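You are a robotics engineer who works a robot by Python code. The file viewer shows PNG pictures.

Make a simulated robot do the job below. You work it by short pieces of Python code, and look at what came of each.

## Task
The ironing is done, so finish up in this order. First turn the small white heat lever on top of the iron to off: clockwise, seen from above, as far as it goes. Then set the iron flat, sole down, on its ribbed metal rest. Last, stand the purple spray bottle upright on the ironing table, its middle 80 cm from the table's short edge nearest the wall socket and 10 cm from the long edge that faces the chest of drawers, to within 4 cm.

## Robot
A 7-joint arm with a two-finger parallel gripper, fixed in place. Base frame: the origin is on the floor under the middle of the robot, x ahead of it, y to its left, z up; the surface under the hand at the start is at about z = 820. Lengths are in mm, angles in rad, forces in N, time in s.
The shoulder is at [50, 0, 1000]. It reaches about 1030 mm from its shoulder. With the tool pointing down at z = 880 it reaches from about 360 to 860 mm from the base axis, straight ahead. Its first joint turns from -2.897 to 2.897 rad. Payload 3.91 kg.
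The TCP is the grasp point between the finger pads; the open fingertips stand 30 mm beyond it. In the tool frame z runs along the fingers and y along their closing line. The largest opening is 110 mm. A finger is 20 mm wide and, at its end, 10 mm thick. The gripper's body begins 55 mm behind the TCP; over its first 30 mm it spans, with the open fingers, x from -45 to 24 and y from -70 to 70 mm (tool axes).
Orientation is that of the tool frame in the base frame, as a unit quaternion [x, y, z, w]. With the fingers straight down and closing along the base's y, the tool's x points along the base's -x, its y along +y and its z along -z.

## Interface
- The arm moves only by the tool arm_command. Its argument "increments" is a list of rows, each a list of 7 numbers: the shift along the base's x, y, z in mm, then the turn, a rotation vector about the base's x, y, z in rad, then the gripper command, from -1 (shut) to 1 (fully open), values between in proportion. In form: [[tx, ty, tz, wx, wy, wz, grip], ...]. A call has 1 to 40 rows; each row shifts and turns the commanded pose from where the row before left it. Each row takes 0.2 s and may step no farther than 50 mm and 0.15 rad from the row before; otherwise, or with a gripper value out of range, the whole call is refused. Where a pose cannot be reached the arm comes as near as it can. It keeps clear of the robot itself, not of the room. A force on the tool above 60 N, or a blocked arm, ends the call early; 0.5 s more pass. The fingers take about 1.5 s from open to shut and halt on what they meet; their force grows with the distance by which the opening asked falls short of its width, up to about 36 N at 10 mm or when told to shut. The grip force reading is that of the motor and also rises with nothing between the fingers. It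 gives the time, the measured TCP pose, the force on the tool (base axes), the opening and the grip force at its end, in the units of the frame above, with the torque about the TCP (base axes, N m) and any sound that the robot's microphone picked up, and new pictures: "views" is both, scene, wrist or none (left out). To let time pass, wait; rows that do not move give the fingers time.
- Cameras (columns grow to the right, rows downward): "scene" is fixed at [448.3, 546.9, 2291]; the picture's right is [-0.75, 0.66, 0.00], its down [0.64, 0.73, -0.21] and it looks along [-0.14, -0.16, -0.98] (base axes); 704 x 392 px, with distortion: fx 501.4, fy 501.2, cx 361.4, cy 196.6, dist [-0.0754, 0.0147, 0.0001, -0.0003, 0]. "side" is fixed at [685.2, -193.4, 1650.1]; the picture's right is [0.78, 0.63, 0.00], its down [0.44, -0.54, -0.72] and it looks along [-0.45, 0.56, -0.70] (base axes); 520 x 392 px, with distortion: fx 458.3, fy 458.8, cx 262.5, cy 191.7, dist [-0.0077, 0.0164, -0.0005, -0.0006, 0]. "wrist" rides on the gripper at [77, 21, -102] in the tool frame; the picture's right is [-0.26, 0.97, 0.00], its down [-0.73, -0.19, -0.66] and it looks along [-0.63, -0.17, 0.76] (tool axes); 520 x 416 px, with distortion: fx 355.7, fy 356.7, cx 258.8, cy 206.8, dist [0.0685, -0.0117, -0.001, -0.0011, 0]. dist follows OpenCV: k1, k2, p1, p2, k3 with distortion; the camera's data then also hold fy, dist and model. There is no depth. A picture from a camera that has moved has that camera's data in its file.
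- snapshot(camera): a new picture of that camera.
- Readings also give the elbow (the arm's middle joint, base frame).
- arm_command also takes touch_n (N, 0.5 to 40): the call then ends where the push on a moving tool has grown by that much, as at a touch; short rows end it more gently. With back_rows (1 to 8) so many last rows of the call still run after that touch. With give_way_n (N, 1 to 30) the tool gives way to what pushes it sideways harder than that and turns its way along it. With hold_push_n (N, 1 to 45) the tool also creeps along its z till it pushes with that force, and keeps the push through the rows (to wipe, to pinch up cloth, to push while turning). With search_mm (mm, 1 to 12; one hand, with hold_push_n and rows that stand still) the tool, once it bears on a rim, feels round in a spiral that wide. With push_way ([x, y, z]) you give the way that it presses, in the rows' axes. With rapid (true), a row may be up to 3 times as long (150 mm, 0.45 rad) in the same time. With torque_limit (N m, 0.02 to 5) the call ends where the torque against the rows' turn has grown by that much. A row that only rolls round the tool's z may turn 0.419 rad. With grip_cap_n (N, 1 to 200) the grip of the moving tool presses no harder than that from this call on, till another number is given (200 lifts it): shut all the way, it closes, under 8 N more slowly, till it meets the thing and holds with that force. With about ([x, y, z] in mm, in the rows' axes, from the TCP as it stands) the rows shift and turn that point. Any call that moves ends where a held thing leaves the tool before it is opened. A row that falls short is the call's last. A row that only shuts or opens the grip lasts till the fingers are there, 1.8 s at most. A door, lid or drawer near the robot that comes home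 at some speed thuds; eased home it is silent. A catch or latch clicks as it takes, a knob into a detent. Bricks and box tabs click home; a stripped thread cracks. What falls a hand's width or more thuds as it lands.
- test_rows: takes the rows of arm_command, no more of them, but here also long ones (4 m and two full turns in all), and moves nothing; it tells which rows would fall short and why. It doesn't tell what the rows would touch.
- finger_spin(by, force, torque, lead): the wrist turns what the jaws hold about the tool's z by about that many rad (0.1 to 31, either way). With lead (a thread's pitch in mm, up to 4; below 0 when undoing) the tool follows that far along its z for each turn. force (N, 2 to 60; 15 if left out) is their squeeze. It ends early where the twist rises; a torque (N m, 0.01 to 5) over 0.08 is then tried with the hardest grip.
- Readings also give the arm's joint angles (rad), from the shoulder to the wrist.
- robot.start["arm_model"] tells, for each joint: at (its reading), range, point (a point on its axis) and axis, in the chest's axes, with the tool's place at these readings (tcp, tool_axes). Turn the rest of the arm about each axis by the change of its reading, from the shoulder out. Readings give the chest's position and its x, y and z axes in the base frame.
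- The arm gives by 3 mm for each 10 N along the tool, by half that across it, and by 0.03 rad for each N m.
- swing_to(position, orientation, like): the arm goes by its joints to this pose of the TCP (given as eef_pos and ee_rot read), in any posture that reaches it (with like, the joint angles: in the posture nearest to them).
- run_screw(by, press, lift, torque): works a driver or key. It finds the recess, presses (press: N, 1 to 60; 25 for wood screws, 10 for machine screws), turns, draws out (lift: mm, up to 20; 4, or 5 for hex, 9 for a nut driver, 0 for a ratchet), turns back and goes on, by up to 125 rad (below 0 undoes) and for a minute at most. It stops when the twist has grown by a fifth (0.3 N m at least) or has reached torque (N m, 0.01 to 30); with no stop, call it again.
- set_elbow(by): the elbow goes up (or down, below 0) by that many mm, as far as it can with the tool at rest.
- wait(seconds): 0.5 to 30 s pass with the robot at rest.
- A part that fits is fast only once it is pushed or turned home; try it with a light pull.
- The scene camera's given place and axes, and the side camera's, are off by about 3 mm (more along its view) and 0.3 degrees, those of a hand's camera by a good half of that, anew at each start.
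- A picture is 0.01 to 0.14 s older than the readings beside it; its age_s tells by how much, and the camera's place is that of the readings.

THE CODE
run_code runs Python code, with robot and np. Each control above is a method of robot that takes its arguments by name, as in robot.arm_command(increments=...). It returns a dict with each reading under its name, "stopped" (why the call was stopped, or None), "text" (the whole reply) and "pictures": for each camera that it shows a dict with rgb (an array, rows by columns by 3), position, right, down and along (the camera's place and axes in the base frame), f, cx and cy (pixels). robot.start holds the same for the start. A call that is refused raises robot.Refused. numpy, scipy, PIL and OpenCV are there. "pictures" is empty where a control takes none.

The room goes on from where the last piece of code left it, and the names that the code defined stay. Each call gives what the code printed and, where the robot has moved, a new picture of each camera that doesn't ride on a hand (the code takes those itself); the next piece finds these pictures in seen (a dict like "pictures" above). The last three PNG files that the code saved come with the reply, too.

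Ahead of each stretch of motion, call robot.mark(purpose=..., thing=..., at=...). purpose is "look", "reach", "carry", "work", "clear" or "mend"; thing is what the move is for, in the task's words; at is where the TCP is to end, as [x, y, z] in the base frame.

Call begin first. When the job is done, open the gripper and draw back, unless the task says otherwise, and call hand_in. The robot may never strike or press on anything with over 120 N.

Request:
begin()

```text
The code runs in /workdir/runs/start0.
time_s: 0.0
eef_pos: [218.3, 550.6, 1142.1]
ee_rot: [0.0, 1.0, -0.001, 0.0]
ft_force: [-0.5, -0.1, 0.1]
wrist_torque: [0.0, 0.0, -0.02]
finger_gap: 110.2
gripper_force: 0.1
joint angles: [-1.253, 0.333, 0.026, 1.426, -0.009, 1.382, 1.279]
elbow: [105.6, 166.3, 1382.9]
chest position: [-0.0, 1.5, 1000.2]
chest axes: [[1.0, 0.0, 0.0], [0.0, 1.0, -0.0001], [0.0, 0.0001, 1.0]]
at 0 s; pictures: scene, side
```

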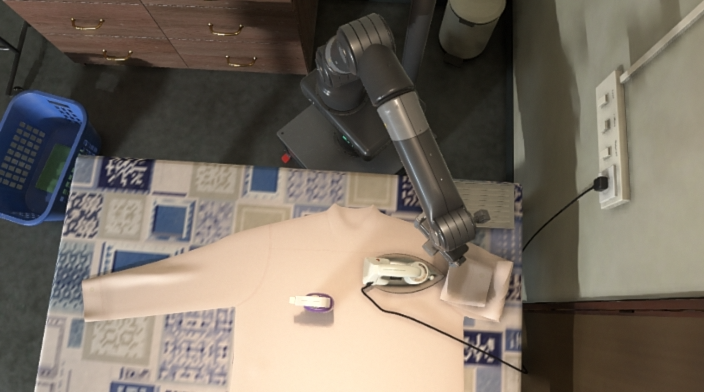

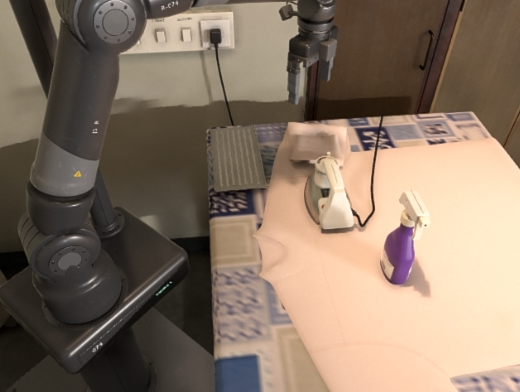

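```python
import cv2, json
from PIL import Image
print(robot.start.keys())
print(robot.start['arm_model'])
P={}
for c in ['scene','side','wrist']:
    r=robot.snapshot(camera=c)
    p=r['pictures'][c]; P[c]=p
    print(c,{k:v for k,v in p.items() if k!='rgb'})
def save(p,name,box=None,s=2):
    im=p['rgb'] if isinstance(p,dict) else p
    if box: im=im[box[1]:box[3],box[0]:box[2]]
    im=cv2.resize(np.clip(im,0,255).astype(np.uint8),None,fx=s,fy=s,interpolation=cv2.INTER_CUBIC)
    Image.fromarray(im).save(name)
save(P['scene'],'a.png');save(P['side'],'b.png');save(P['wrist'],'c.png')
```

```text
dict_keys(['stopped', 'text', 'time_s', 'eef_pos', 'ee_rot', 'ft_force', 'wrist_torque', 'finger_gap', 'gripper_force', 'joint angles', 'elbow', 'chest position', 'chest axes', 'pictures', 'arm_model'])
{'at': [-1.25315, 0.33423, 0.02688, 1.42593, -0.0089, 1.38143, 1.2802], 'range': [[-2.86234, 2.86234], [-1.46608, 2.05949], [-2.56563, 2.56563], [0.03491, 2.56563], [-2.86234, 2.86234], [-2.00713, 2.00713], [-3.00197, 3.00197]], 'point': [[50.0, -0.1, -179.8], [50.0, -0.1, 0.2], [62.9, 39.2, 119.3], [103.7, 166.6, 384.0], [142.2, 294.1, 398.9], [218.7, 550.0, 347.7], [218.7, 550.0, 277.7]], 'axis': [[0.0, 0.0001, -1.0], [-0.95, 0.3124, 0.0], [0.1024, 0.3115, 0.9447], [-0.9576, 0.2881, 0.0088], [0.2814, 0.941, -0.188], [-0.9581, 0.2865, 0.0], [0.0, 0.0003, -1.0]], 'slides': [False, False, False, False, False, False, False], 'tcp': [218.7, 550.1, 142.7], 'tool_axes': [[-1.0, 0.0, 0.0], [0.0, 1.0, 0.0003], [0.0, 0.0003, -1.0]]}
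scene {'position': array([ 448.3,  546.9, 2291. ]), 'right': array([-0.7523,  0.6589,  0.    ]), 'down': array([ 0.6436,  0.7348, -0.2142]), 'along': array([-0.1411, -0.1611, -0.9768]), 'f': 501.4, 'cx': 361.4, 'cy': 196.6, 'fy': 501.2, 'dist': array([-0.0754,  0.0147,  0.0001, -0.0003,  0.    ]), 'model': 'radial', 'age_s': 0.11}
side {'position': array([ 685.2, -193.4, 1650.1]), 'right': array([0.7784, 0.6278, 0.    ]), 'down': array([ 0.4375, -0.5425, -0.7172]), 'along': array([-0.4502,  0.5583, -0.6969]), 'f': 458.3, 'cx': 262.5, 'cy': 191.7, 'fy': 458.8, 'dist': array([-0.0077,  0.0164, -0.0005, -0.0006,  0.    ]), 'model': 'radial', 'age_s': 0.095}
wrist {'position': array([ 142. ,  572.9, 1243.2]), 'right': array([2.551e-01, 9.669e-01, 6.000e-04]), 'down': array([ 0.73  , -0.193 ,  0.6557]), 'along': array([ 0.6341, -0.1669, -0.755 ]), 'f': 355.7, 'cx': 258.8, 'cy': 206.8, 'fy': 356.7, 'dist': array([ 0.0685, -0.0117, -0.001 , -0.0011,  0.    ]), 'model': 'radial', 'age_s': 0.086}
at 0 s; pictures: a.png, b.png, c.png
```

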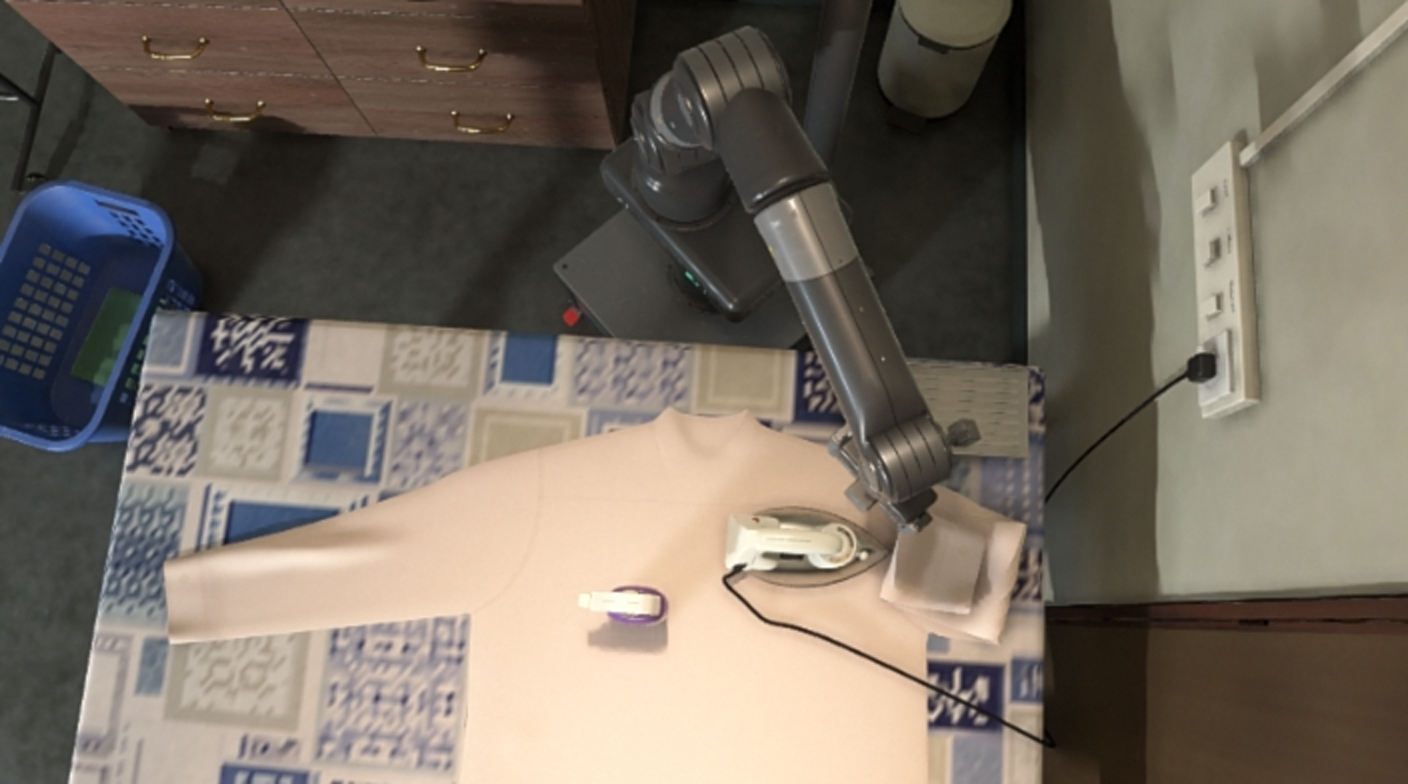

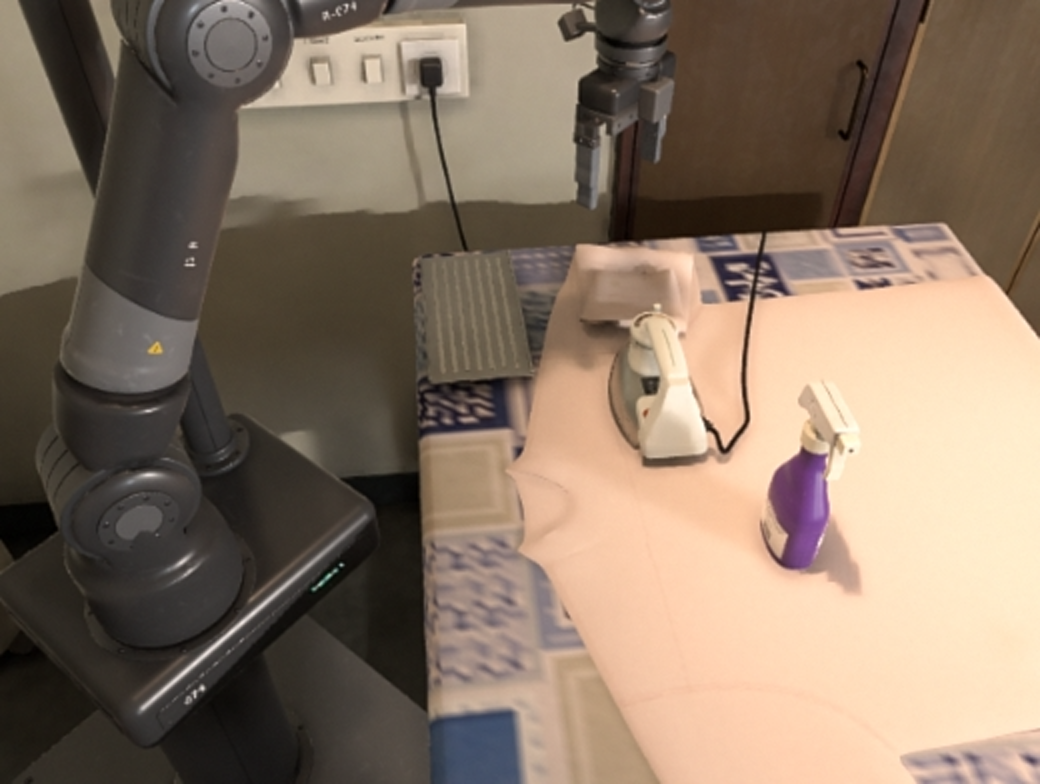

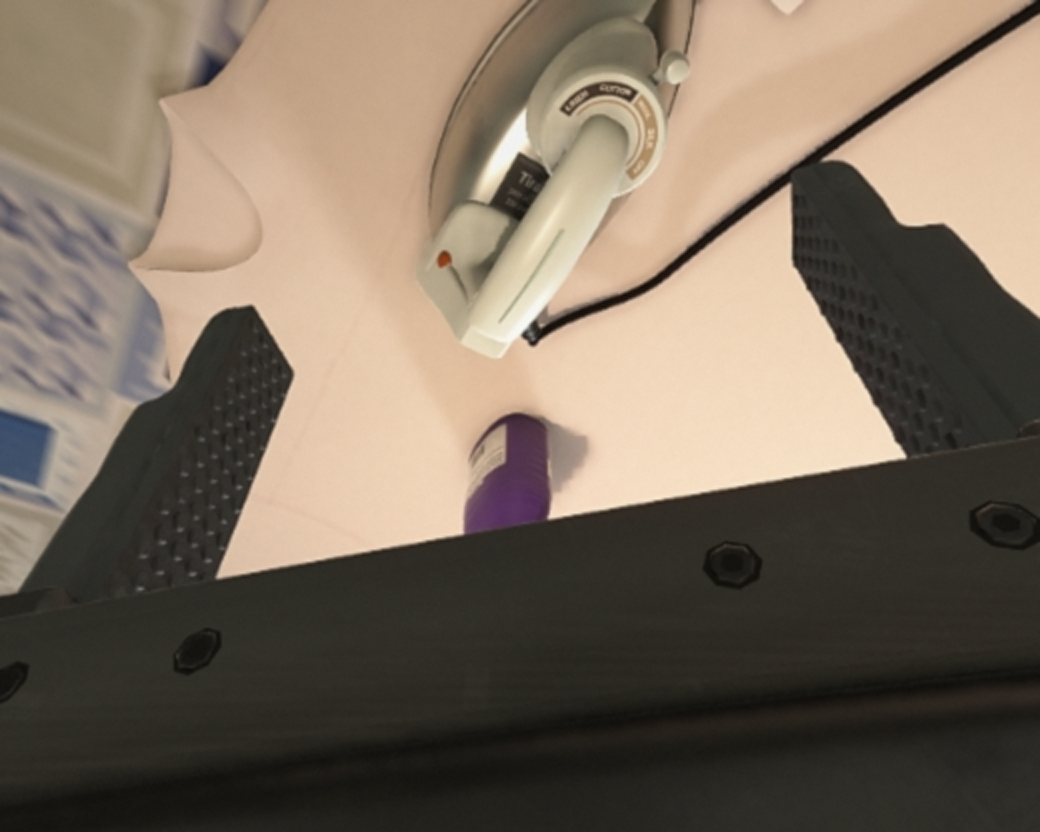

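```python
def snap(c,n=6):
    ims=[]
    for i in range(n):
        p=robot.snapshot(camera=c)['pictures'][c]; ims.append(p['rgb'].astype(float))
    p=dict(p); p['rgb']=np.mean(ims,0); return p
P={c:snap(c) for c in ['scene','side','wrist']}
P0=P
def crop(p,name,box,s=8,pts=None,grid=10,gamma=1.0):
    im=p['rgb'][box[1]:box[3],box[0]:box[2]]
    im=255*(np.clip(im,0,255)/255.)**gamma
    im=cv2.resize(im.astype(np.float32),None,fx=s,fy=s,interpolation=cv2.INTER_CUBIC)
    im=np.ascontiguousarray(np.clip(im,0,255).astype(np.uint8))
    if grid:
        for u in range((box[0]//grid+1)*grid,box[2],grid):
            x=int((u-box[0]+.5)*s); cv2.line(im,(x,0),(x,8),(0,255,255),1); cv2.putText(im,str(u),(x-14,22),0,.4,(0,120,255),1)
        for v in range((box[1]//grid+1)*grid,box[3],grid):
            y=int((v-box[1]+.5)*s); cv2.line(im,(0,y),(8,y),(0,255,255),1); cv2.putText(im,str(v),(10,y+4),0,.4,(0,120,255),1)
    if pts is not None:
        for q in pts:
            u,v=proj(p,q); cv2.circle(im,(int((u-box[0]+.5)*s),int((v-box[1]+.5)*s)),2,(255,0,0),-1)
    Image.fromarray(im).save(name)
def KD(p): return np.array([[p['f'],0,p['cx']],[0,p['fy'],p['cy']],[0,0,1.]]),np.array(p['dist'],float)
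def Rm(p): return np.array([p['right'],p['down'],p['along']],float)
def ray(p,uv):
    K,D=KD(p); x=cv2.undistortPoints(np.array([[uv]],float),K,D)[0,0]
    d=Rm(p).T@np.array([x[0],x[1],1]); return np.array(p['position'],float),d/np.linalg.norm(d)
def proj(p,X):
    K,D=KD(p); c=Rm(p)@(np.array(X,float)-p['position'])
    return cv2.projectPoints(c[None],np.zeros(3),np.zeros(3),K,D)[0][0,0]
def onz(p,uv,z):
    o,d=ray(p,uv); return o+d*(z-o[2])/d[2]
def tri(*a):
    A=np.zeros((3,3));b=np.zeros(3);rs=[ray(p,uv) for p,uv in a]
    for o,d in rs:
        M=np.eye(3)-np.outer(d,d);A+=M;b+=M@o
    X=np.linalg.solve(A,b)
    return X,[round(float(np.linalg.norm(np.cross(X-o,d))),1) for o,d in rs]
np.set_printoptions(precision=2,suppress=True)
crop(P['scene'],'a.png',(350,235,460,305),10)
crop(P['side'],'b.png',(290,140,380,240),10)
crop(P['wrist'],'c.png',(200,0,370,190),6)
```

```text
at 0 s; pictures: a.png, b.png, c.png
```

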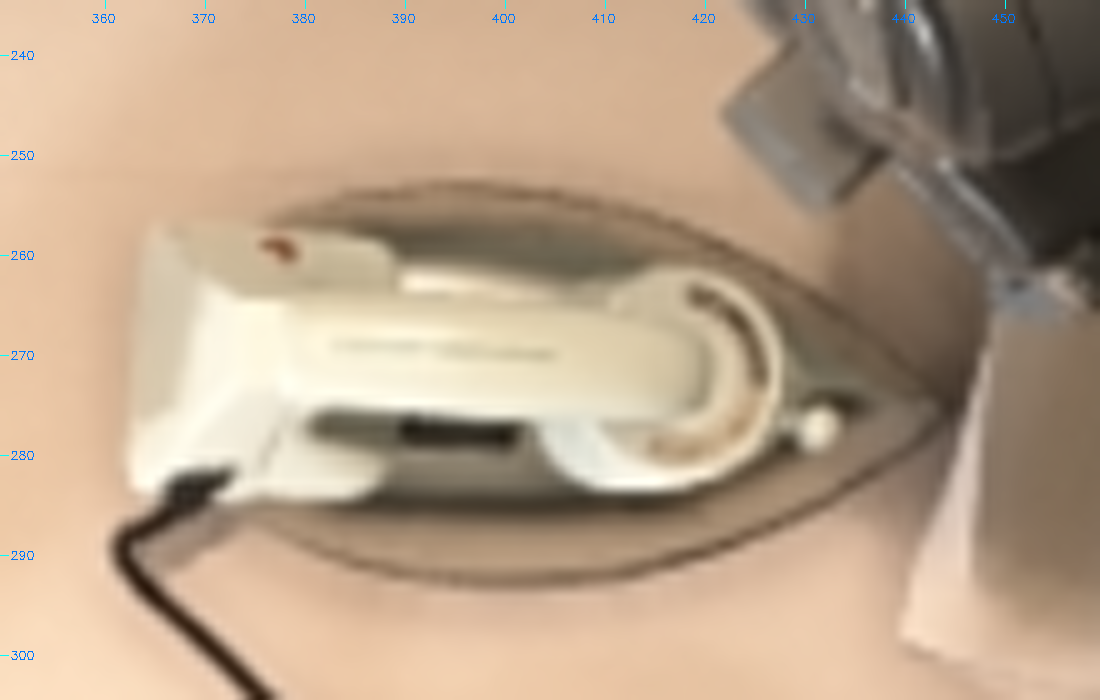

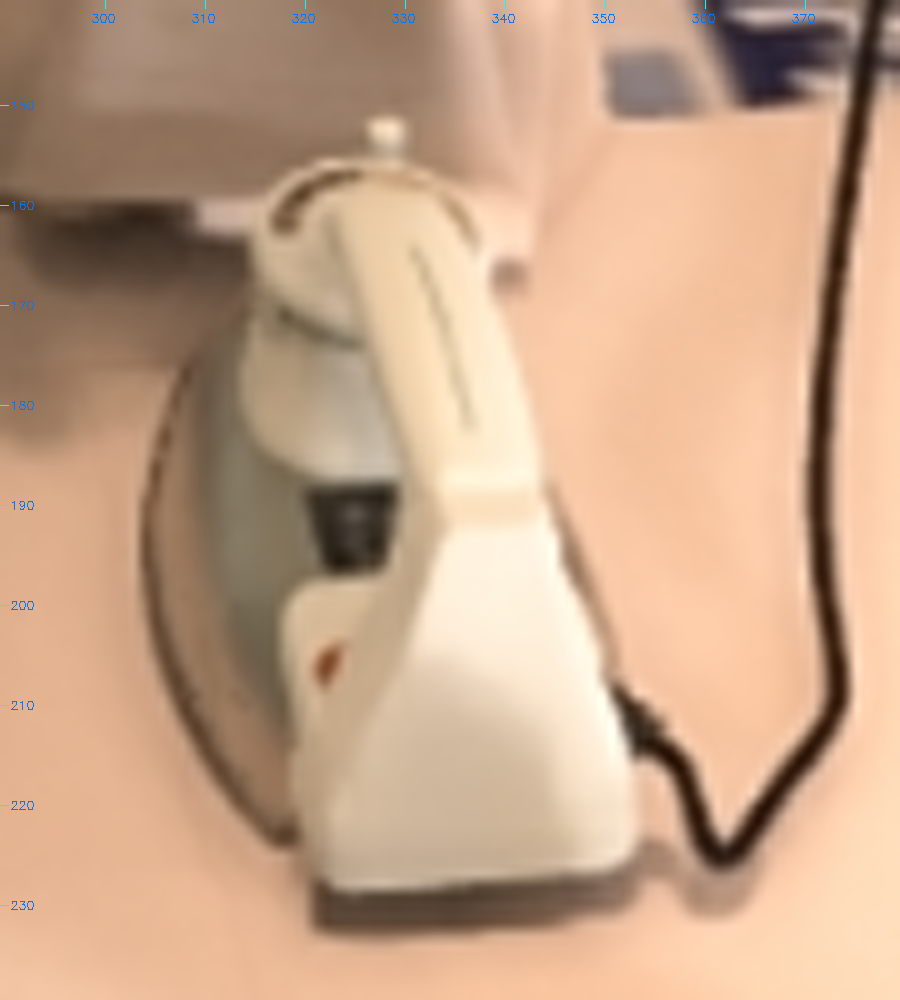

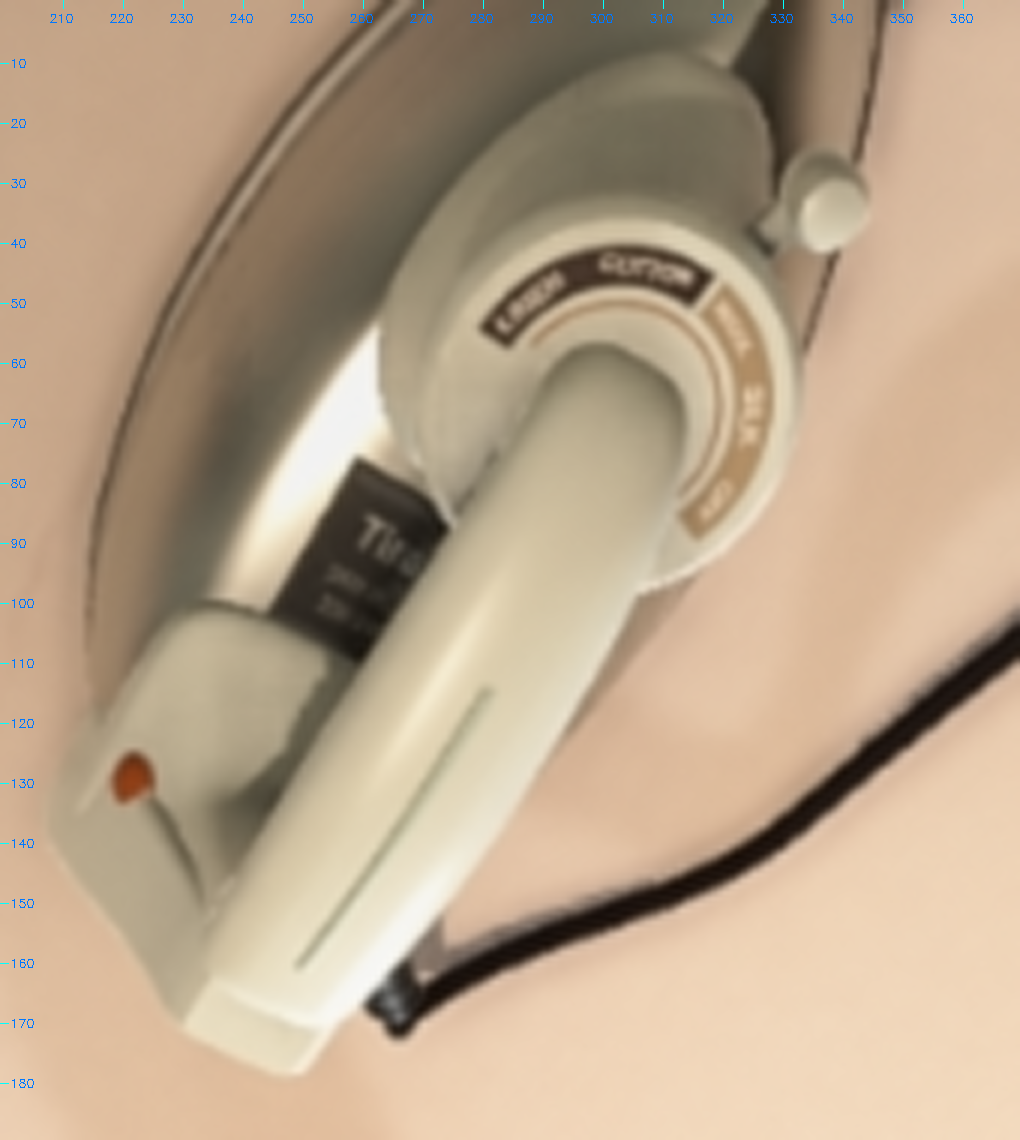

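```python
sc,sd,wr=P['scene'],P['side'],P['wrist']
F={'knob':[(431.3,277.5),(328.3,152.3),(338.3,35.3)],
'lamp':[(377.7,259.3),(322.3,206),(221.7,128.8)],
'gf':[(405.3,270.1),(331,164.2),(281,114.3)],
'gr':[(383,268.8),(336.7,182.5),(249.3,160.8)],
'linen':[(418.5,263.7),(317.8,162.8),(281.7,55.8)]}
for k,v in F.items():
    print(k,tri((sc,v[0]),(sd,v[1]),(wr,v[2])),tri((sd,v[1]),(wr,v[2])),tri((sc,v[0]),(sd,v[1])))
crop(sc,'a.png',(430,165,540,260),10)
crop(sd,'b.png',(195,115,295,205),10)
crop(wr,'c.png',(255,0,355,110),10)
```

```text
knob (array([250.86, 615.06, 911.11]), [3.5, 2.8, 1.1]) (array([248.87, 614.85, 912.1 ]), [0.8, 0.8]) (array([251.88, 613.99, 912.9 ]), [3.0, 3.0])
lamp (array([326.28, 479.56, 874.29]), [2.1, 2.4, 0.8]) (array([325.02, 479.66, 874.75]), [1.4, 1.4]) (array([326.4 , 478.89, 875.1 ]), [2.2, 2.2])
gf (array([295.01, 553.26, 937.34]), [2.2, 2.2, 0.8]) (array([293.63, 553.38, 937.89]), [1.1, 1.1]) (array([295.38, 552.42, 938.38]), [2.1, 2.1])
gr (array([338.01, 510.72, 934.41]), [1.7, 2.0, 0.5]) (array([336.94, 510.63, 934.88]), [1.1, 1.1]) (array([337.99, 510.37, 934.63]), [1.8, 1.8])
linen (array([253.09, 564.15, 912.  ]), [2.4, 2.6, 0.8]) (array([251.76, 564.07, 912.62]), [1.5, 1.5]) (array([253.31, 563.37, 912.71]), [2.4, 2.4])
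at 0 s; pictures: a.png, b.png, c.png
```

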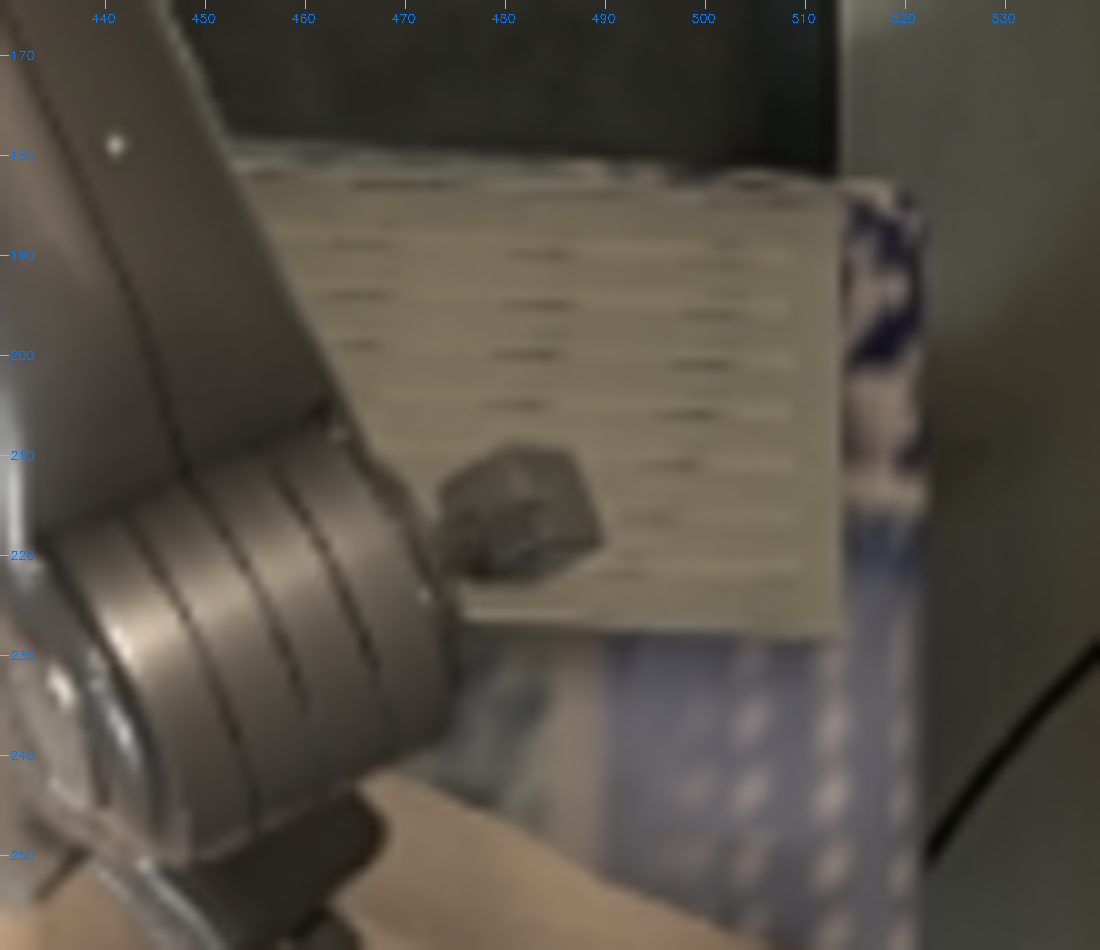

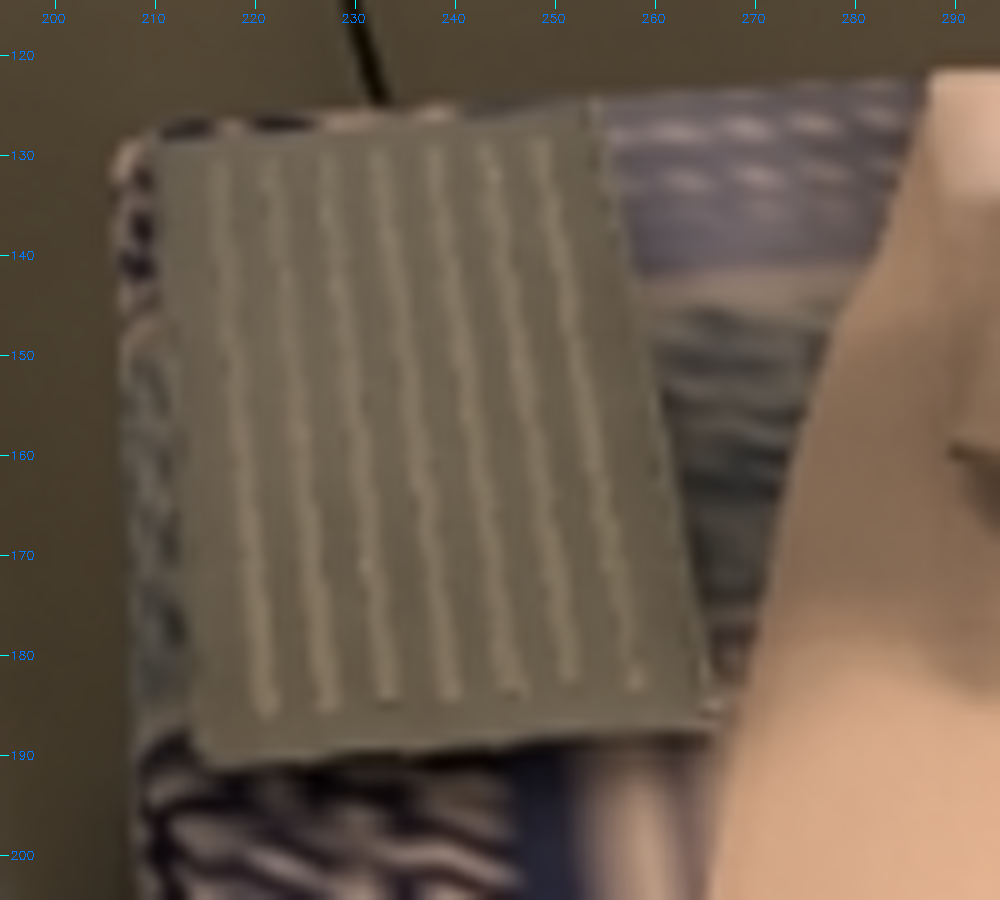

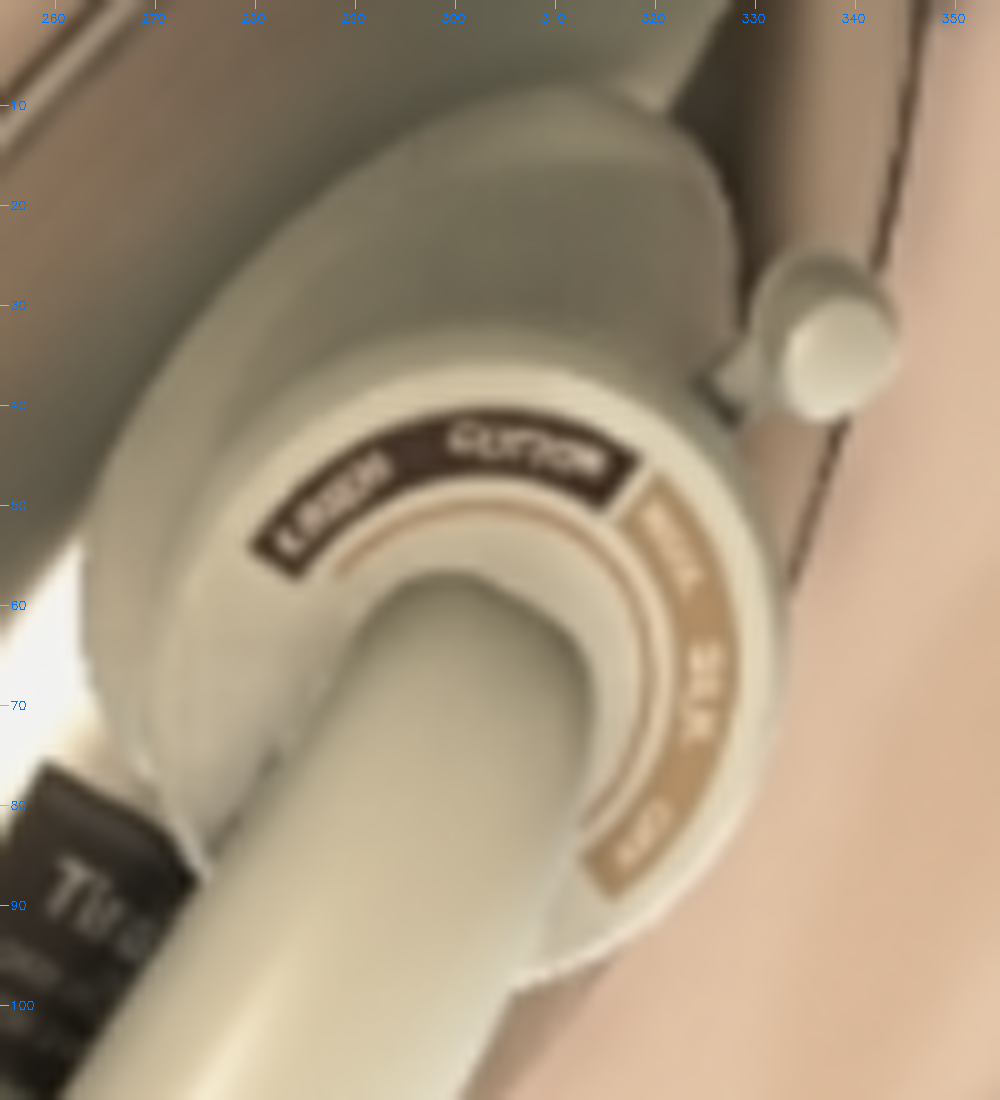

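```python
def projN(p,X):
    K,D=KD(p); c=(np.array(X,float).reshape(-1,3)-p['position'])@Rm(p).T
    x=c[:,0]/c[:,2];y=c[:,1]/c[:,2];r2=x*x+y*y
    f=1+D[0]*r2+D[1]*r2**2+D[4]*r2**3
    xd=x*f+2*D[2]*x*y+D[3]*(r2+2*x*x); yd=y*f+D[2]*(r2+2*y*y)+2*D[3]*x*y
    return np.stack([K[0,0]*xd+K[0,2],K[1,1]*yd+K[1,2]],1)
def plan(p,name,x0,x1,y0,y1,z,s=4,grid=20,gamma=1.0,pts=None):
    xs=np.arange(x0,x1,1/s);ys=np.arange(y1,y0,-1/s)
    X,Y=np.meshgrid(xs,ys);uv=projN(p,np.stack([X,Y,np.full_like(X,z)],-1)).reshape(*X.shape,2).astype(np.float32)
    im=cv2.remap(p['rgb'].astype(np.float32),uv[...,0],uv[...,1],cv2.INTER_CUBIC)
    im=np.ascontiguousarray((255*(np.clip(im,0,255)/255)**gamma).astype(np.uint8))
    for x in range(int(np.ceil(x0/grid))*grid,int(x1),grid):
        cv2.putText(im,str(x),(int((x-x0)*s)-12,12),0,.4,(0,120,255),1)
        for y in range(int(np.ceil(y0/grid))*grid,int(y1),grid):
            cv2.circle(im,(int((x-x0)*s),int((y1-y)*s)),1,(0,120,255),-1)
    for y in range(int(np.ceil(y0/grid))*grid,int(y1),grid):
        cv2.putText(im,str(y),(2,int((y1-y)*s)+4),0,.4,(0,120,255),1)
    if pts is not None:
        for q in pts: cv2.circle(im,(int((q[0]-x0)*s),int((y1-q[1])*s)),2,(255,0,0),-1)
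    Image.fromarray(im).save(name)
def circ(Q):
    Q=np.array(Q)[:,:2];A=np.c_[2*Q,np.ones(len(Q))];s=np.linalg.lstsq(A,(Q**2).sum(1),rcond=None)[0]
    r=np.sqrt(s[2]+s[0]**2+s[1]**2);return s[:2],r,np.linalg.norm(Q-s[:2],axis=1)-r
outer=[(279.3,54),(285,47.3),(293,42),(303,40),(312,41.5),(318.7,45.3),(323.5,51),(327,58),(328.3,66),(327,75),(322.5,83),(315.7,89.5)]
print(circ([onz(wr,u,912) for u in outer]))
plan(wr,'a.png',200,380,470,660,912,5)
plan(sc,'b.png',-150,1150,-450,1050,820,0.7,100)
plan(sd,'c.png',-150,900,-100,1050,820,0.9,100)
print(tri((sc,(513.7,184.7)),(sd,(210,129))),tri((sc,(513.5,228.4)),(sd,(254.3,126))))
```

```text
(array([269.21, 579.66]), np.float64(24.5685488046423), array([-0.13, -0.03,  0.23,  0.12,  0.05, -0.05, -0.36, -0.18,  0.08,
        0.38,  0.09, -0.21]))
(array([-137.85,  580.09,  824.36]), [2.7, 2.7]) (array([-42.75, 674.57, 825.26]), [3.1, 3.1])
at 0 s; pictures: a.png, b.png, c.png
```

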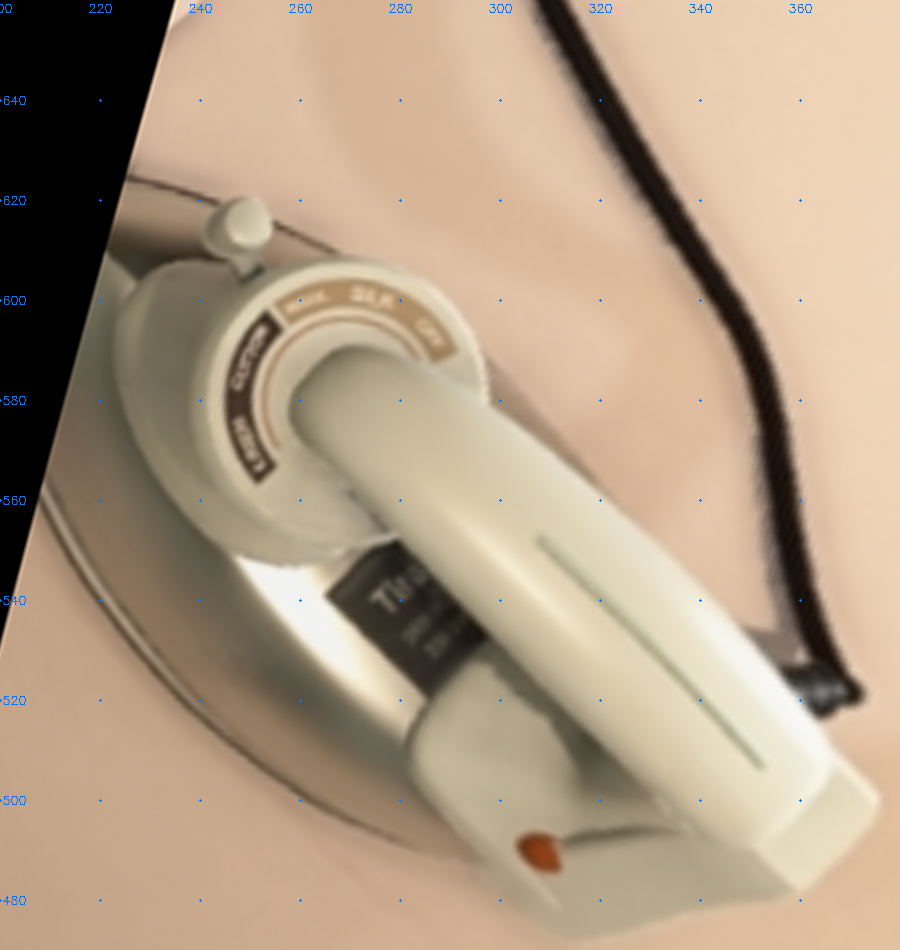

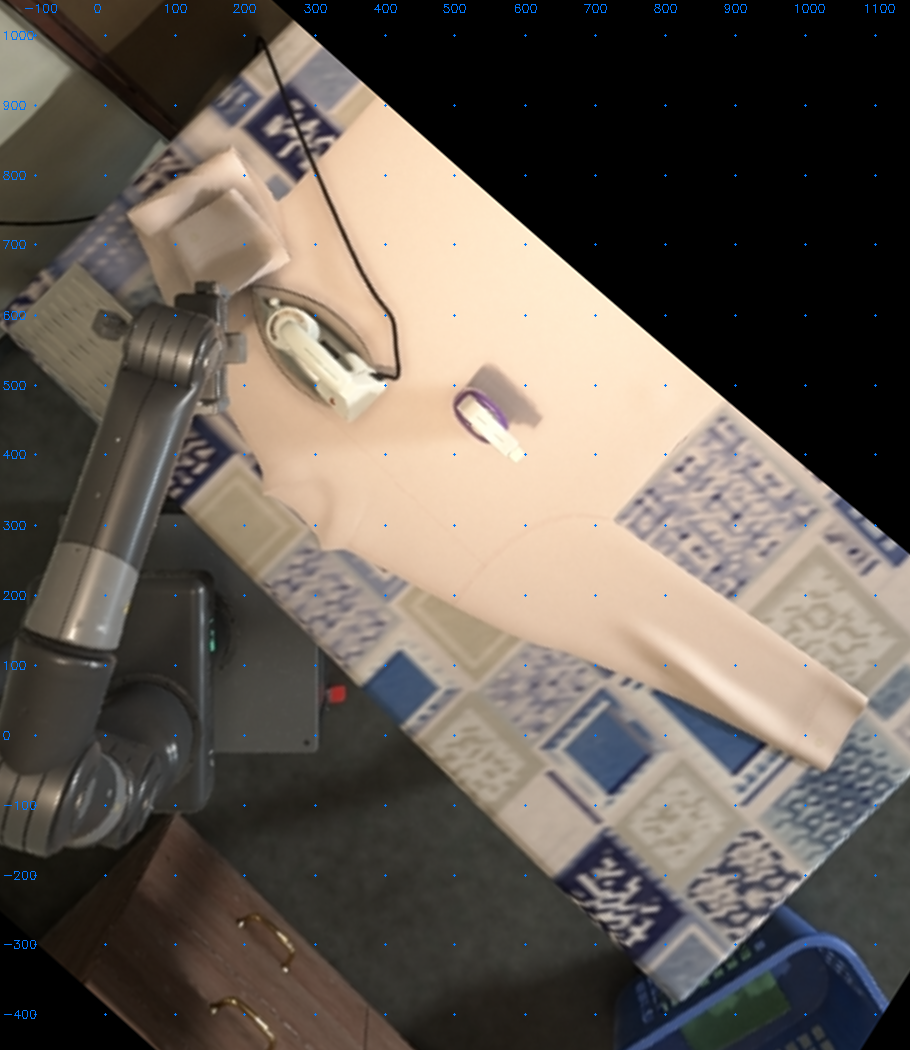

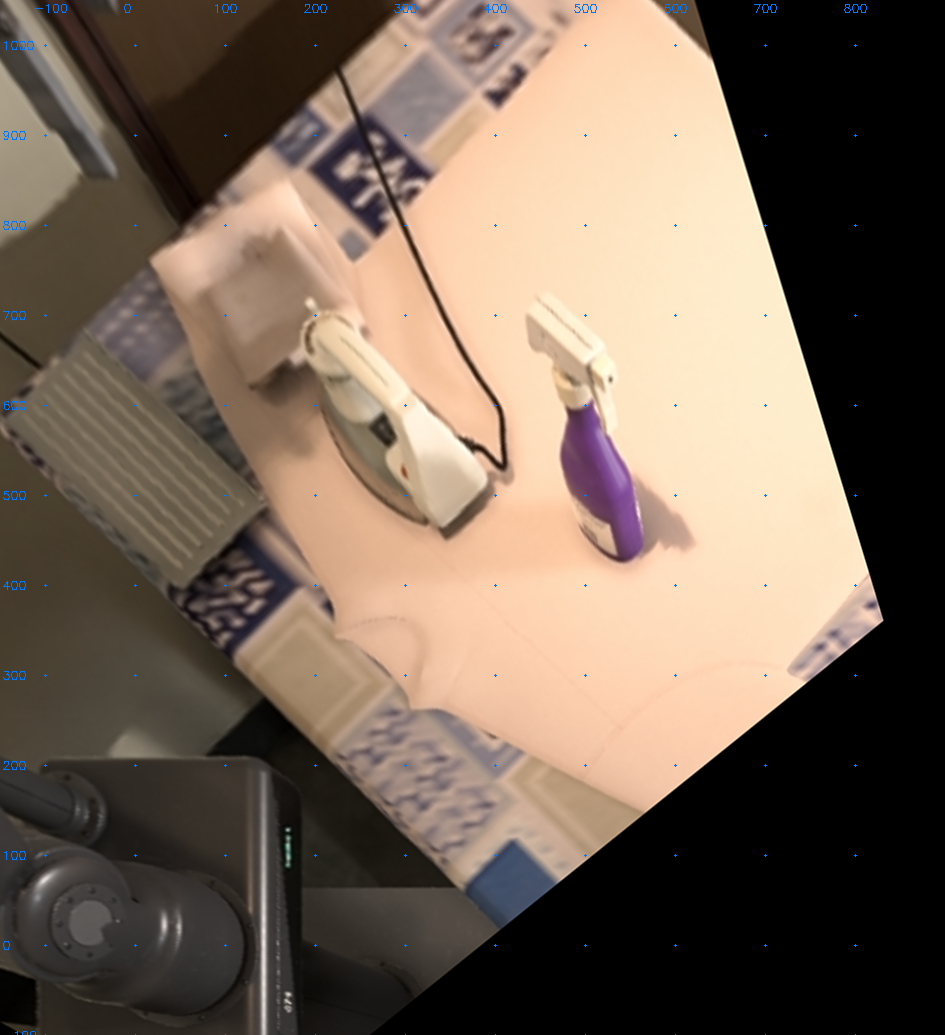

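```python
from scipy.spatial.transform import Rotation as Rot
S={'r':robot.start}
def G(gap): return float(np.clip(gap/55.-1,-1,1))
def Ryaw(deg):
    a=np.radians(deg);x=np.array([np.cos(a),np.sin(a),0]);z=np.array([0,0,-1.]);return Rot.from_matrix(np.c_[x,np.cross(z,x),z])
def pose(): r=S['r'];return np.array(r['eef_pos'],float),Rot.from_quat(r['ee_rot'])
def yaw(): m=pose()[1].as_matrix();return np.degrees(np.arctan2(m[1,0],m[0,0]))%360
def show(r):
    print({k:r[k] for k in ['time_s','stopped','eef_pos','ee_rot','ft_force','wrist_torque','finger_gap','gripper_force','joint angles']})
def cmd(rows,**k):
    r=robot.arm_command(increments=[[float(v) for v in q] for q in rows],**k);S['r']=r;print(r['text']);return r
def path(way,R1,g0,g1,n,rspan=(0,1),gspan=(0,1),blend=30):
    p0,R0=pose();W=[p0]+[np.array(w,float) for w in way];pts=[W[0]]
    for i in range(1,len(W)-1):
        a=W[i-1]-W[i];b=W[i+1]-W[i];la=np.linalg.norm(a);lb=np.linalg.norm(b)
        A=W[i]+a/la*min(blend,la/2);B=W[i]+b/lb*min(blend,lb/2)
        for t in np.linspace(0,1,15): pts.append((1-t)**2*A+2*t*(1-t)*W[i]+t*t*B)
    pts.append(W[-1]);pts=np.array(pts);L=np.r_[0,np.cumsum(np.linalg.norm(np.diff(pts,axis=0),axis=1))]
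    v=np.minimum(1,np.minimum(np.arange(1,n+1),np.arange(n,0,-1))/max(1,min(4,n/3)));s=np.r_[0,np.cumsum(v)]/v.sum()
    Q=np.stack([np.interp(s*L[-1],L,pts[:,i]) for i in range(3)],1)
    rv=(R1*R0.inv()).as_rotvec() if R1 is not None else np.zeros(3)
    fr=np.clip((s-rspan[0])/(rspan[1]-rspan[0]),0,1);fg=np.clip((s-gspan[0])/(gspan[1]-gspan[0]),0,1)
    return [list(Q[i+1]-Q[i])+list(rv*(fr[i+1]-fr[i]))+[G(g0+(g1-g0)*fg[i+1])] for i in range(n)]
def test(rows): print(robot.test_rows(increments=[[float(v) for v in q] for q in rows])['text'])
tgt=[247.7,616.9,972]
rows=path([tgt],Ryaw(300),110,24,19,gspan=(0,.7))
test(rows)
robot.mark(purpose='reach',thing='heat lever',at=tgt)
r=cmd(rows)
W1=snap('wrist');save(W1,'a.png')
P1={c:snap(c) for c in ['scene','side']}
crop(P1['side'],'b.png',(280,80,380,200),8)
```

```text
every row is in reach
time_s: 4.2
eef_pos: [247.9, 617.3, 972.1]
ee_rot: [0.867, -0.499, 0.0, 0.004]
ft_force: [0.2, -0.3, -0.1]
wrist_torque: [-0.01, -0.01, -0.02]
finger_gap: 23.8
gripper_force: 0.0
joint angles: [-0.991, 0.642, 0.412, 1.426, -0.267, 1.134, -0.653]
elbow: [191.5, 244.7, 1315.0]
joints allow a turn about the tool's z of: [4.363, -2.793]
chest position: [-0.0, 1.5, 1000.2]
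chest axes: [[1.0, 0.0, -0.0001], [0.0, 1.0, -0.0001], [0.0001, 0.0001, 1.0]]
at 4 s; pictures: scene, side, a.png, b.png
```

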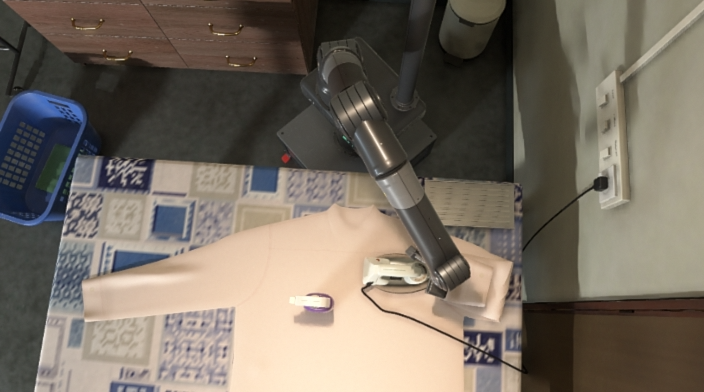

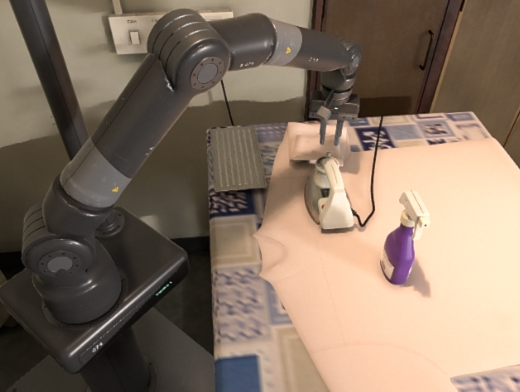

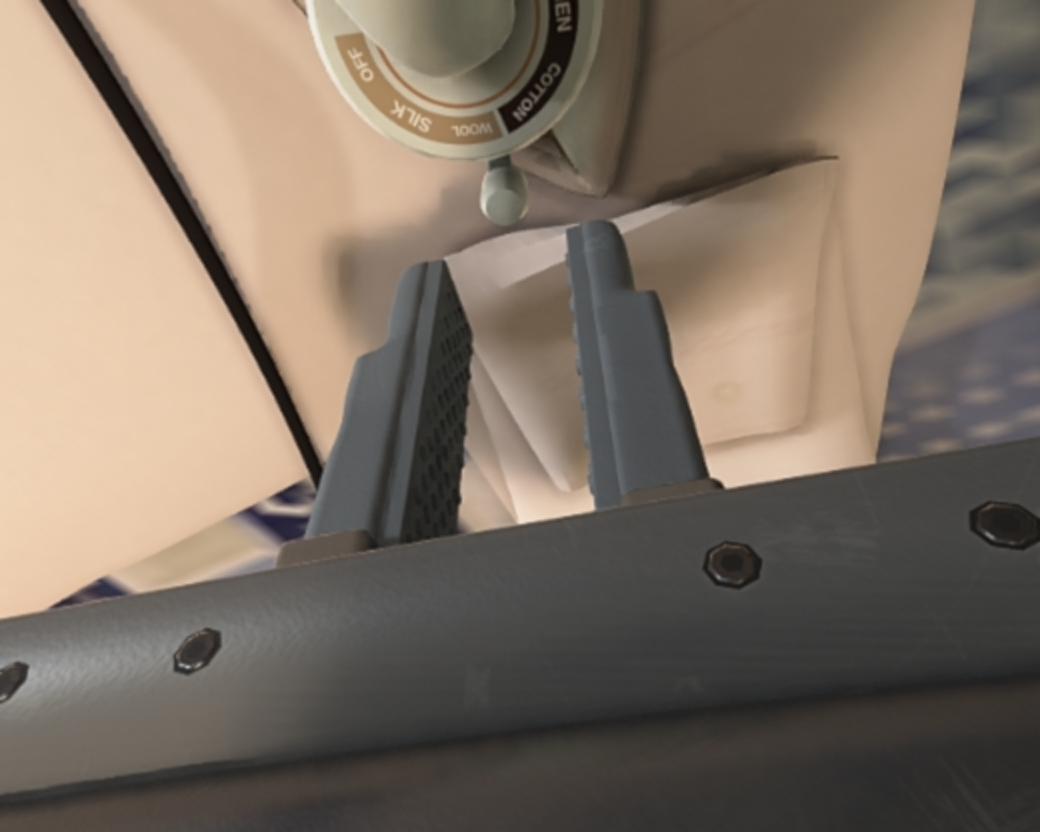

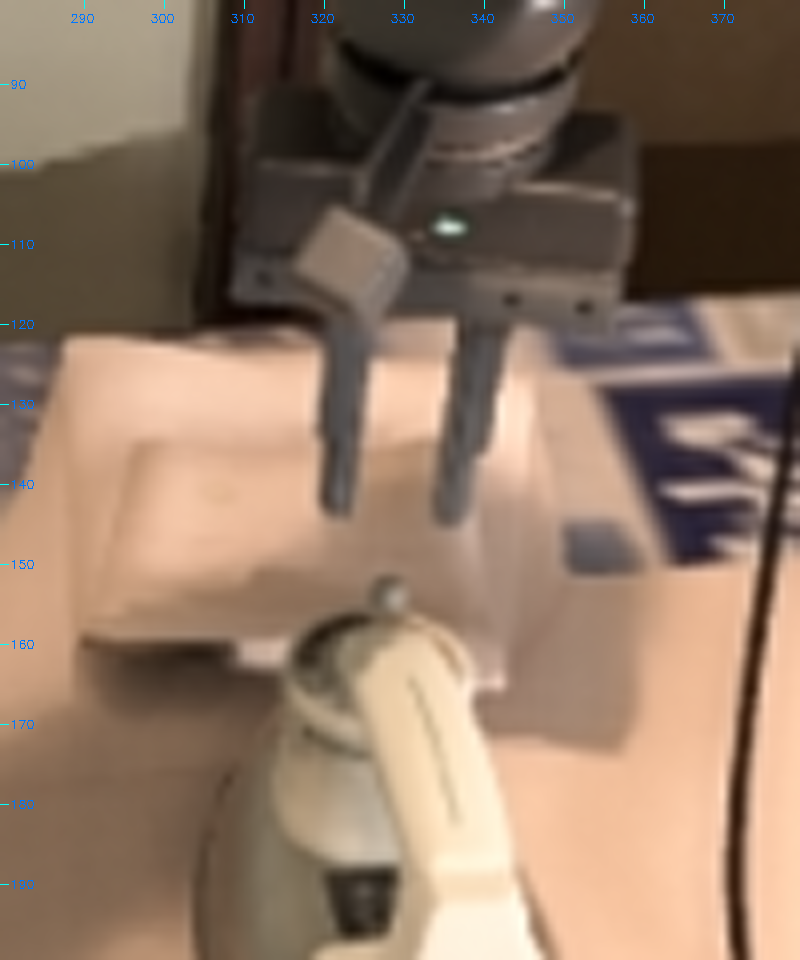

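```python
crop(W1,'a.png',(150,0,320,140),7)
plan(P1['scene'],'b.png',-180,420,330,720,826,2,50)
plan(P1['side'],'c.png',-180,420,330,720,826,2,50)
print({k:v for k,v in W1.items() if k!='rgb'})
```

```text
{'position': array([ 269.1,  540.8, 1075.1]), 'right': array([-0.96, -0.26,  0.  ]), 'down': array([-0.2 ,  0.73,  0.65]), 'along': array([-0.18,  0.63, -0.76]), 'f': 355.7, 'cx': 258.8, 'cy': 206.8, 'fy': 356.7, 'dist': array([ 0.07, -0.01, -0.  , -0.  ,  0.  ]), 'model': 'radial', 'age_s': 0.092}
at 4 s; pictures: a.png, b.png, c.png
```

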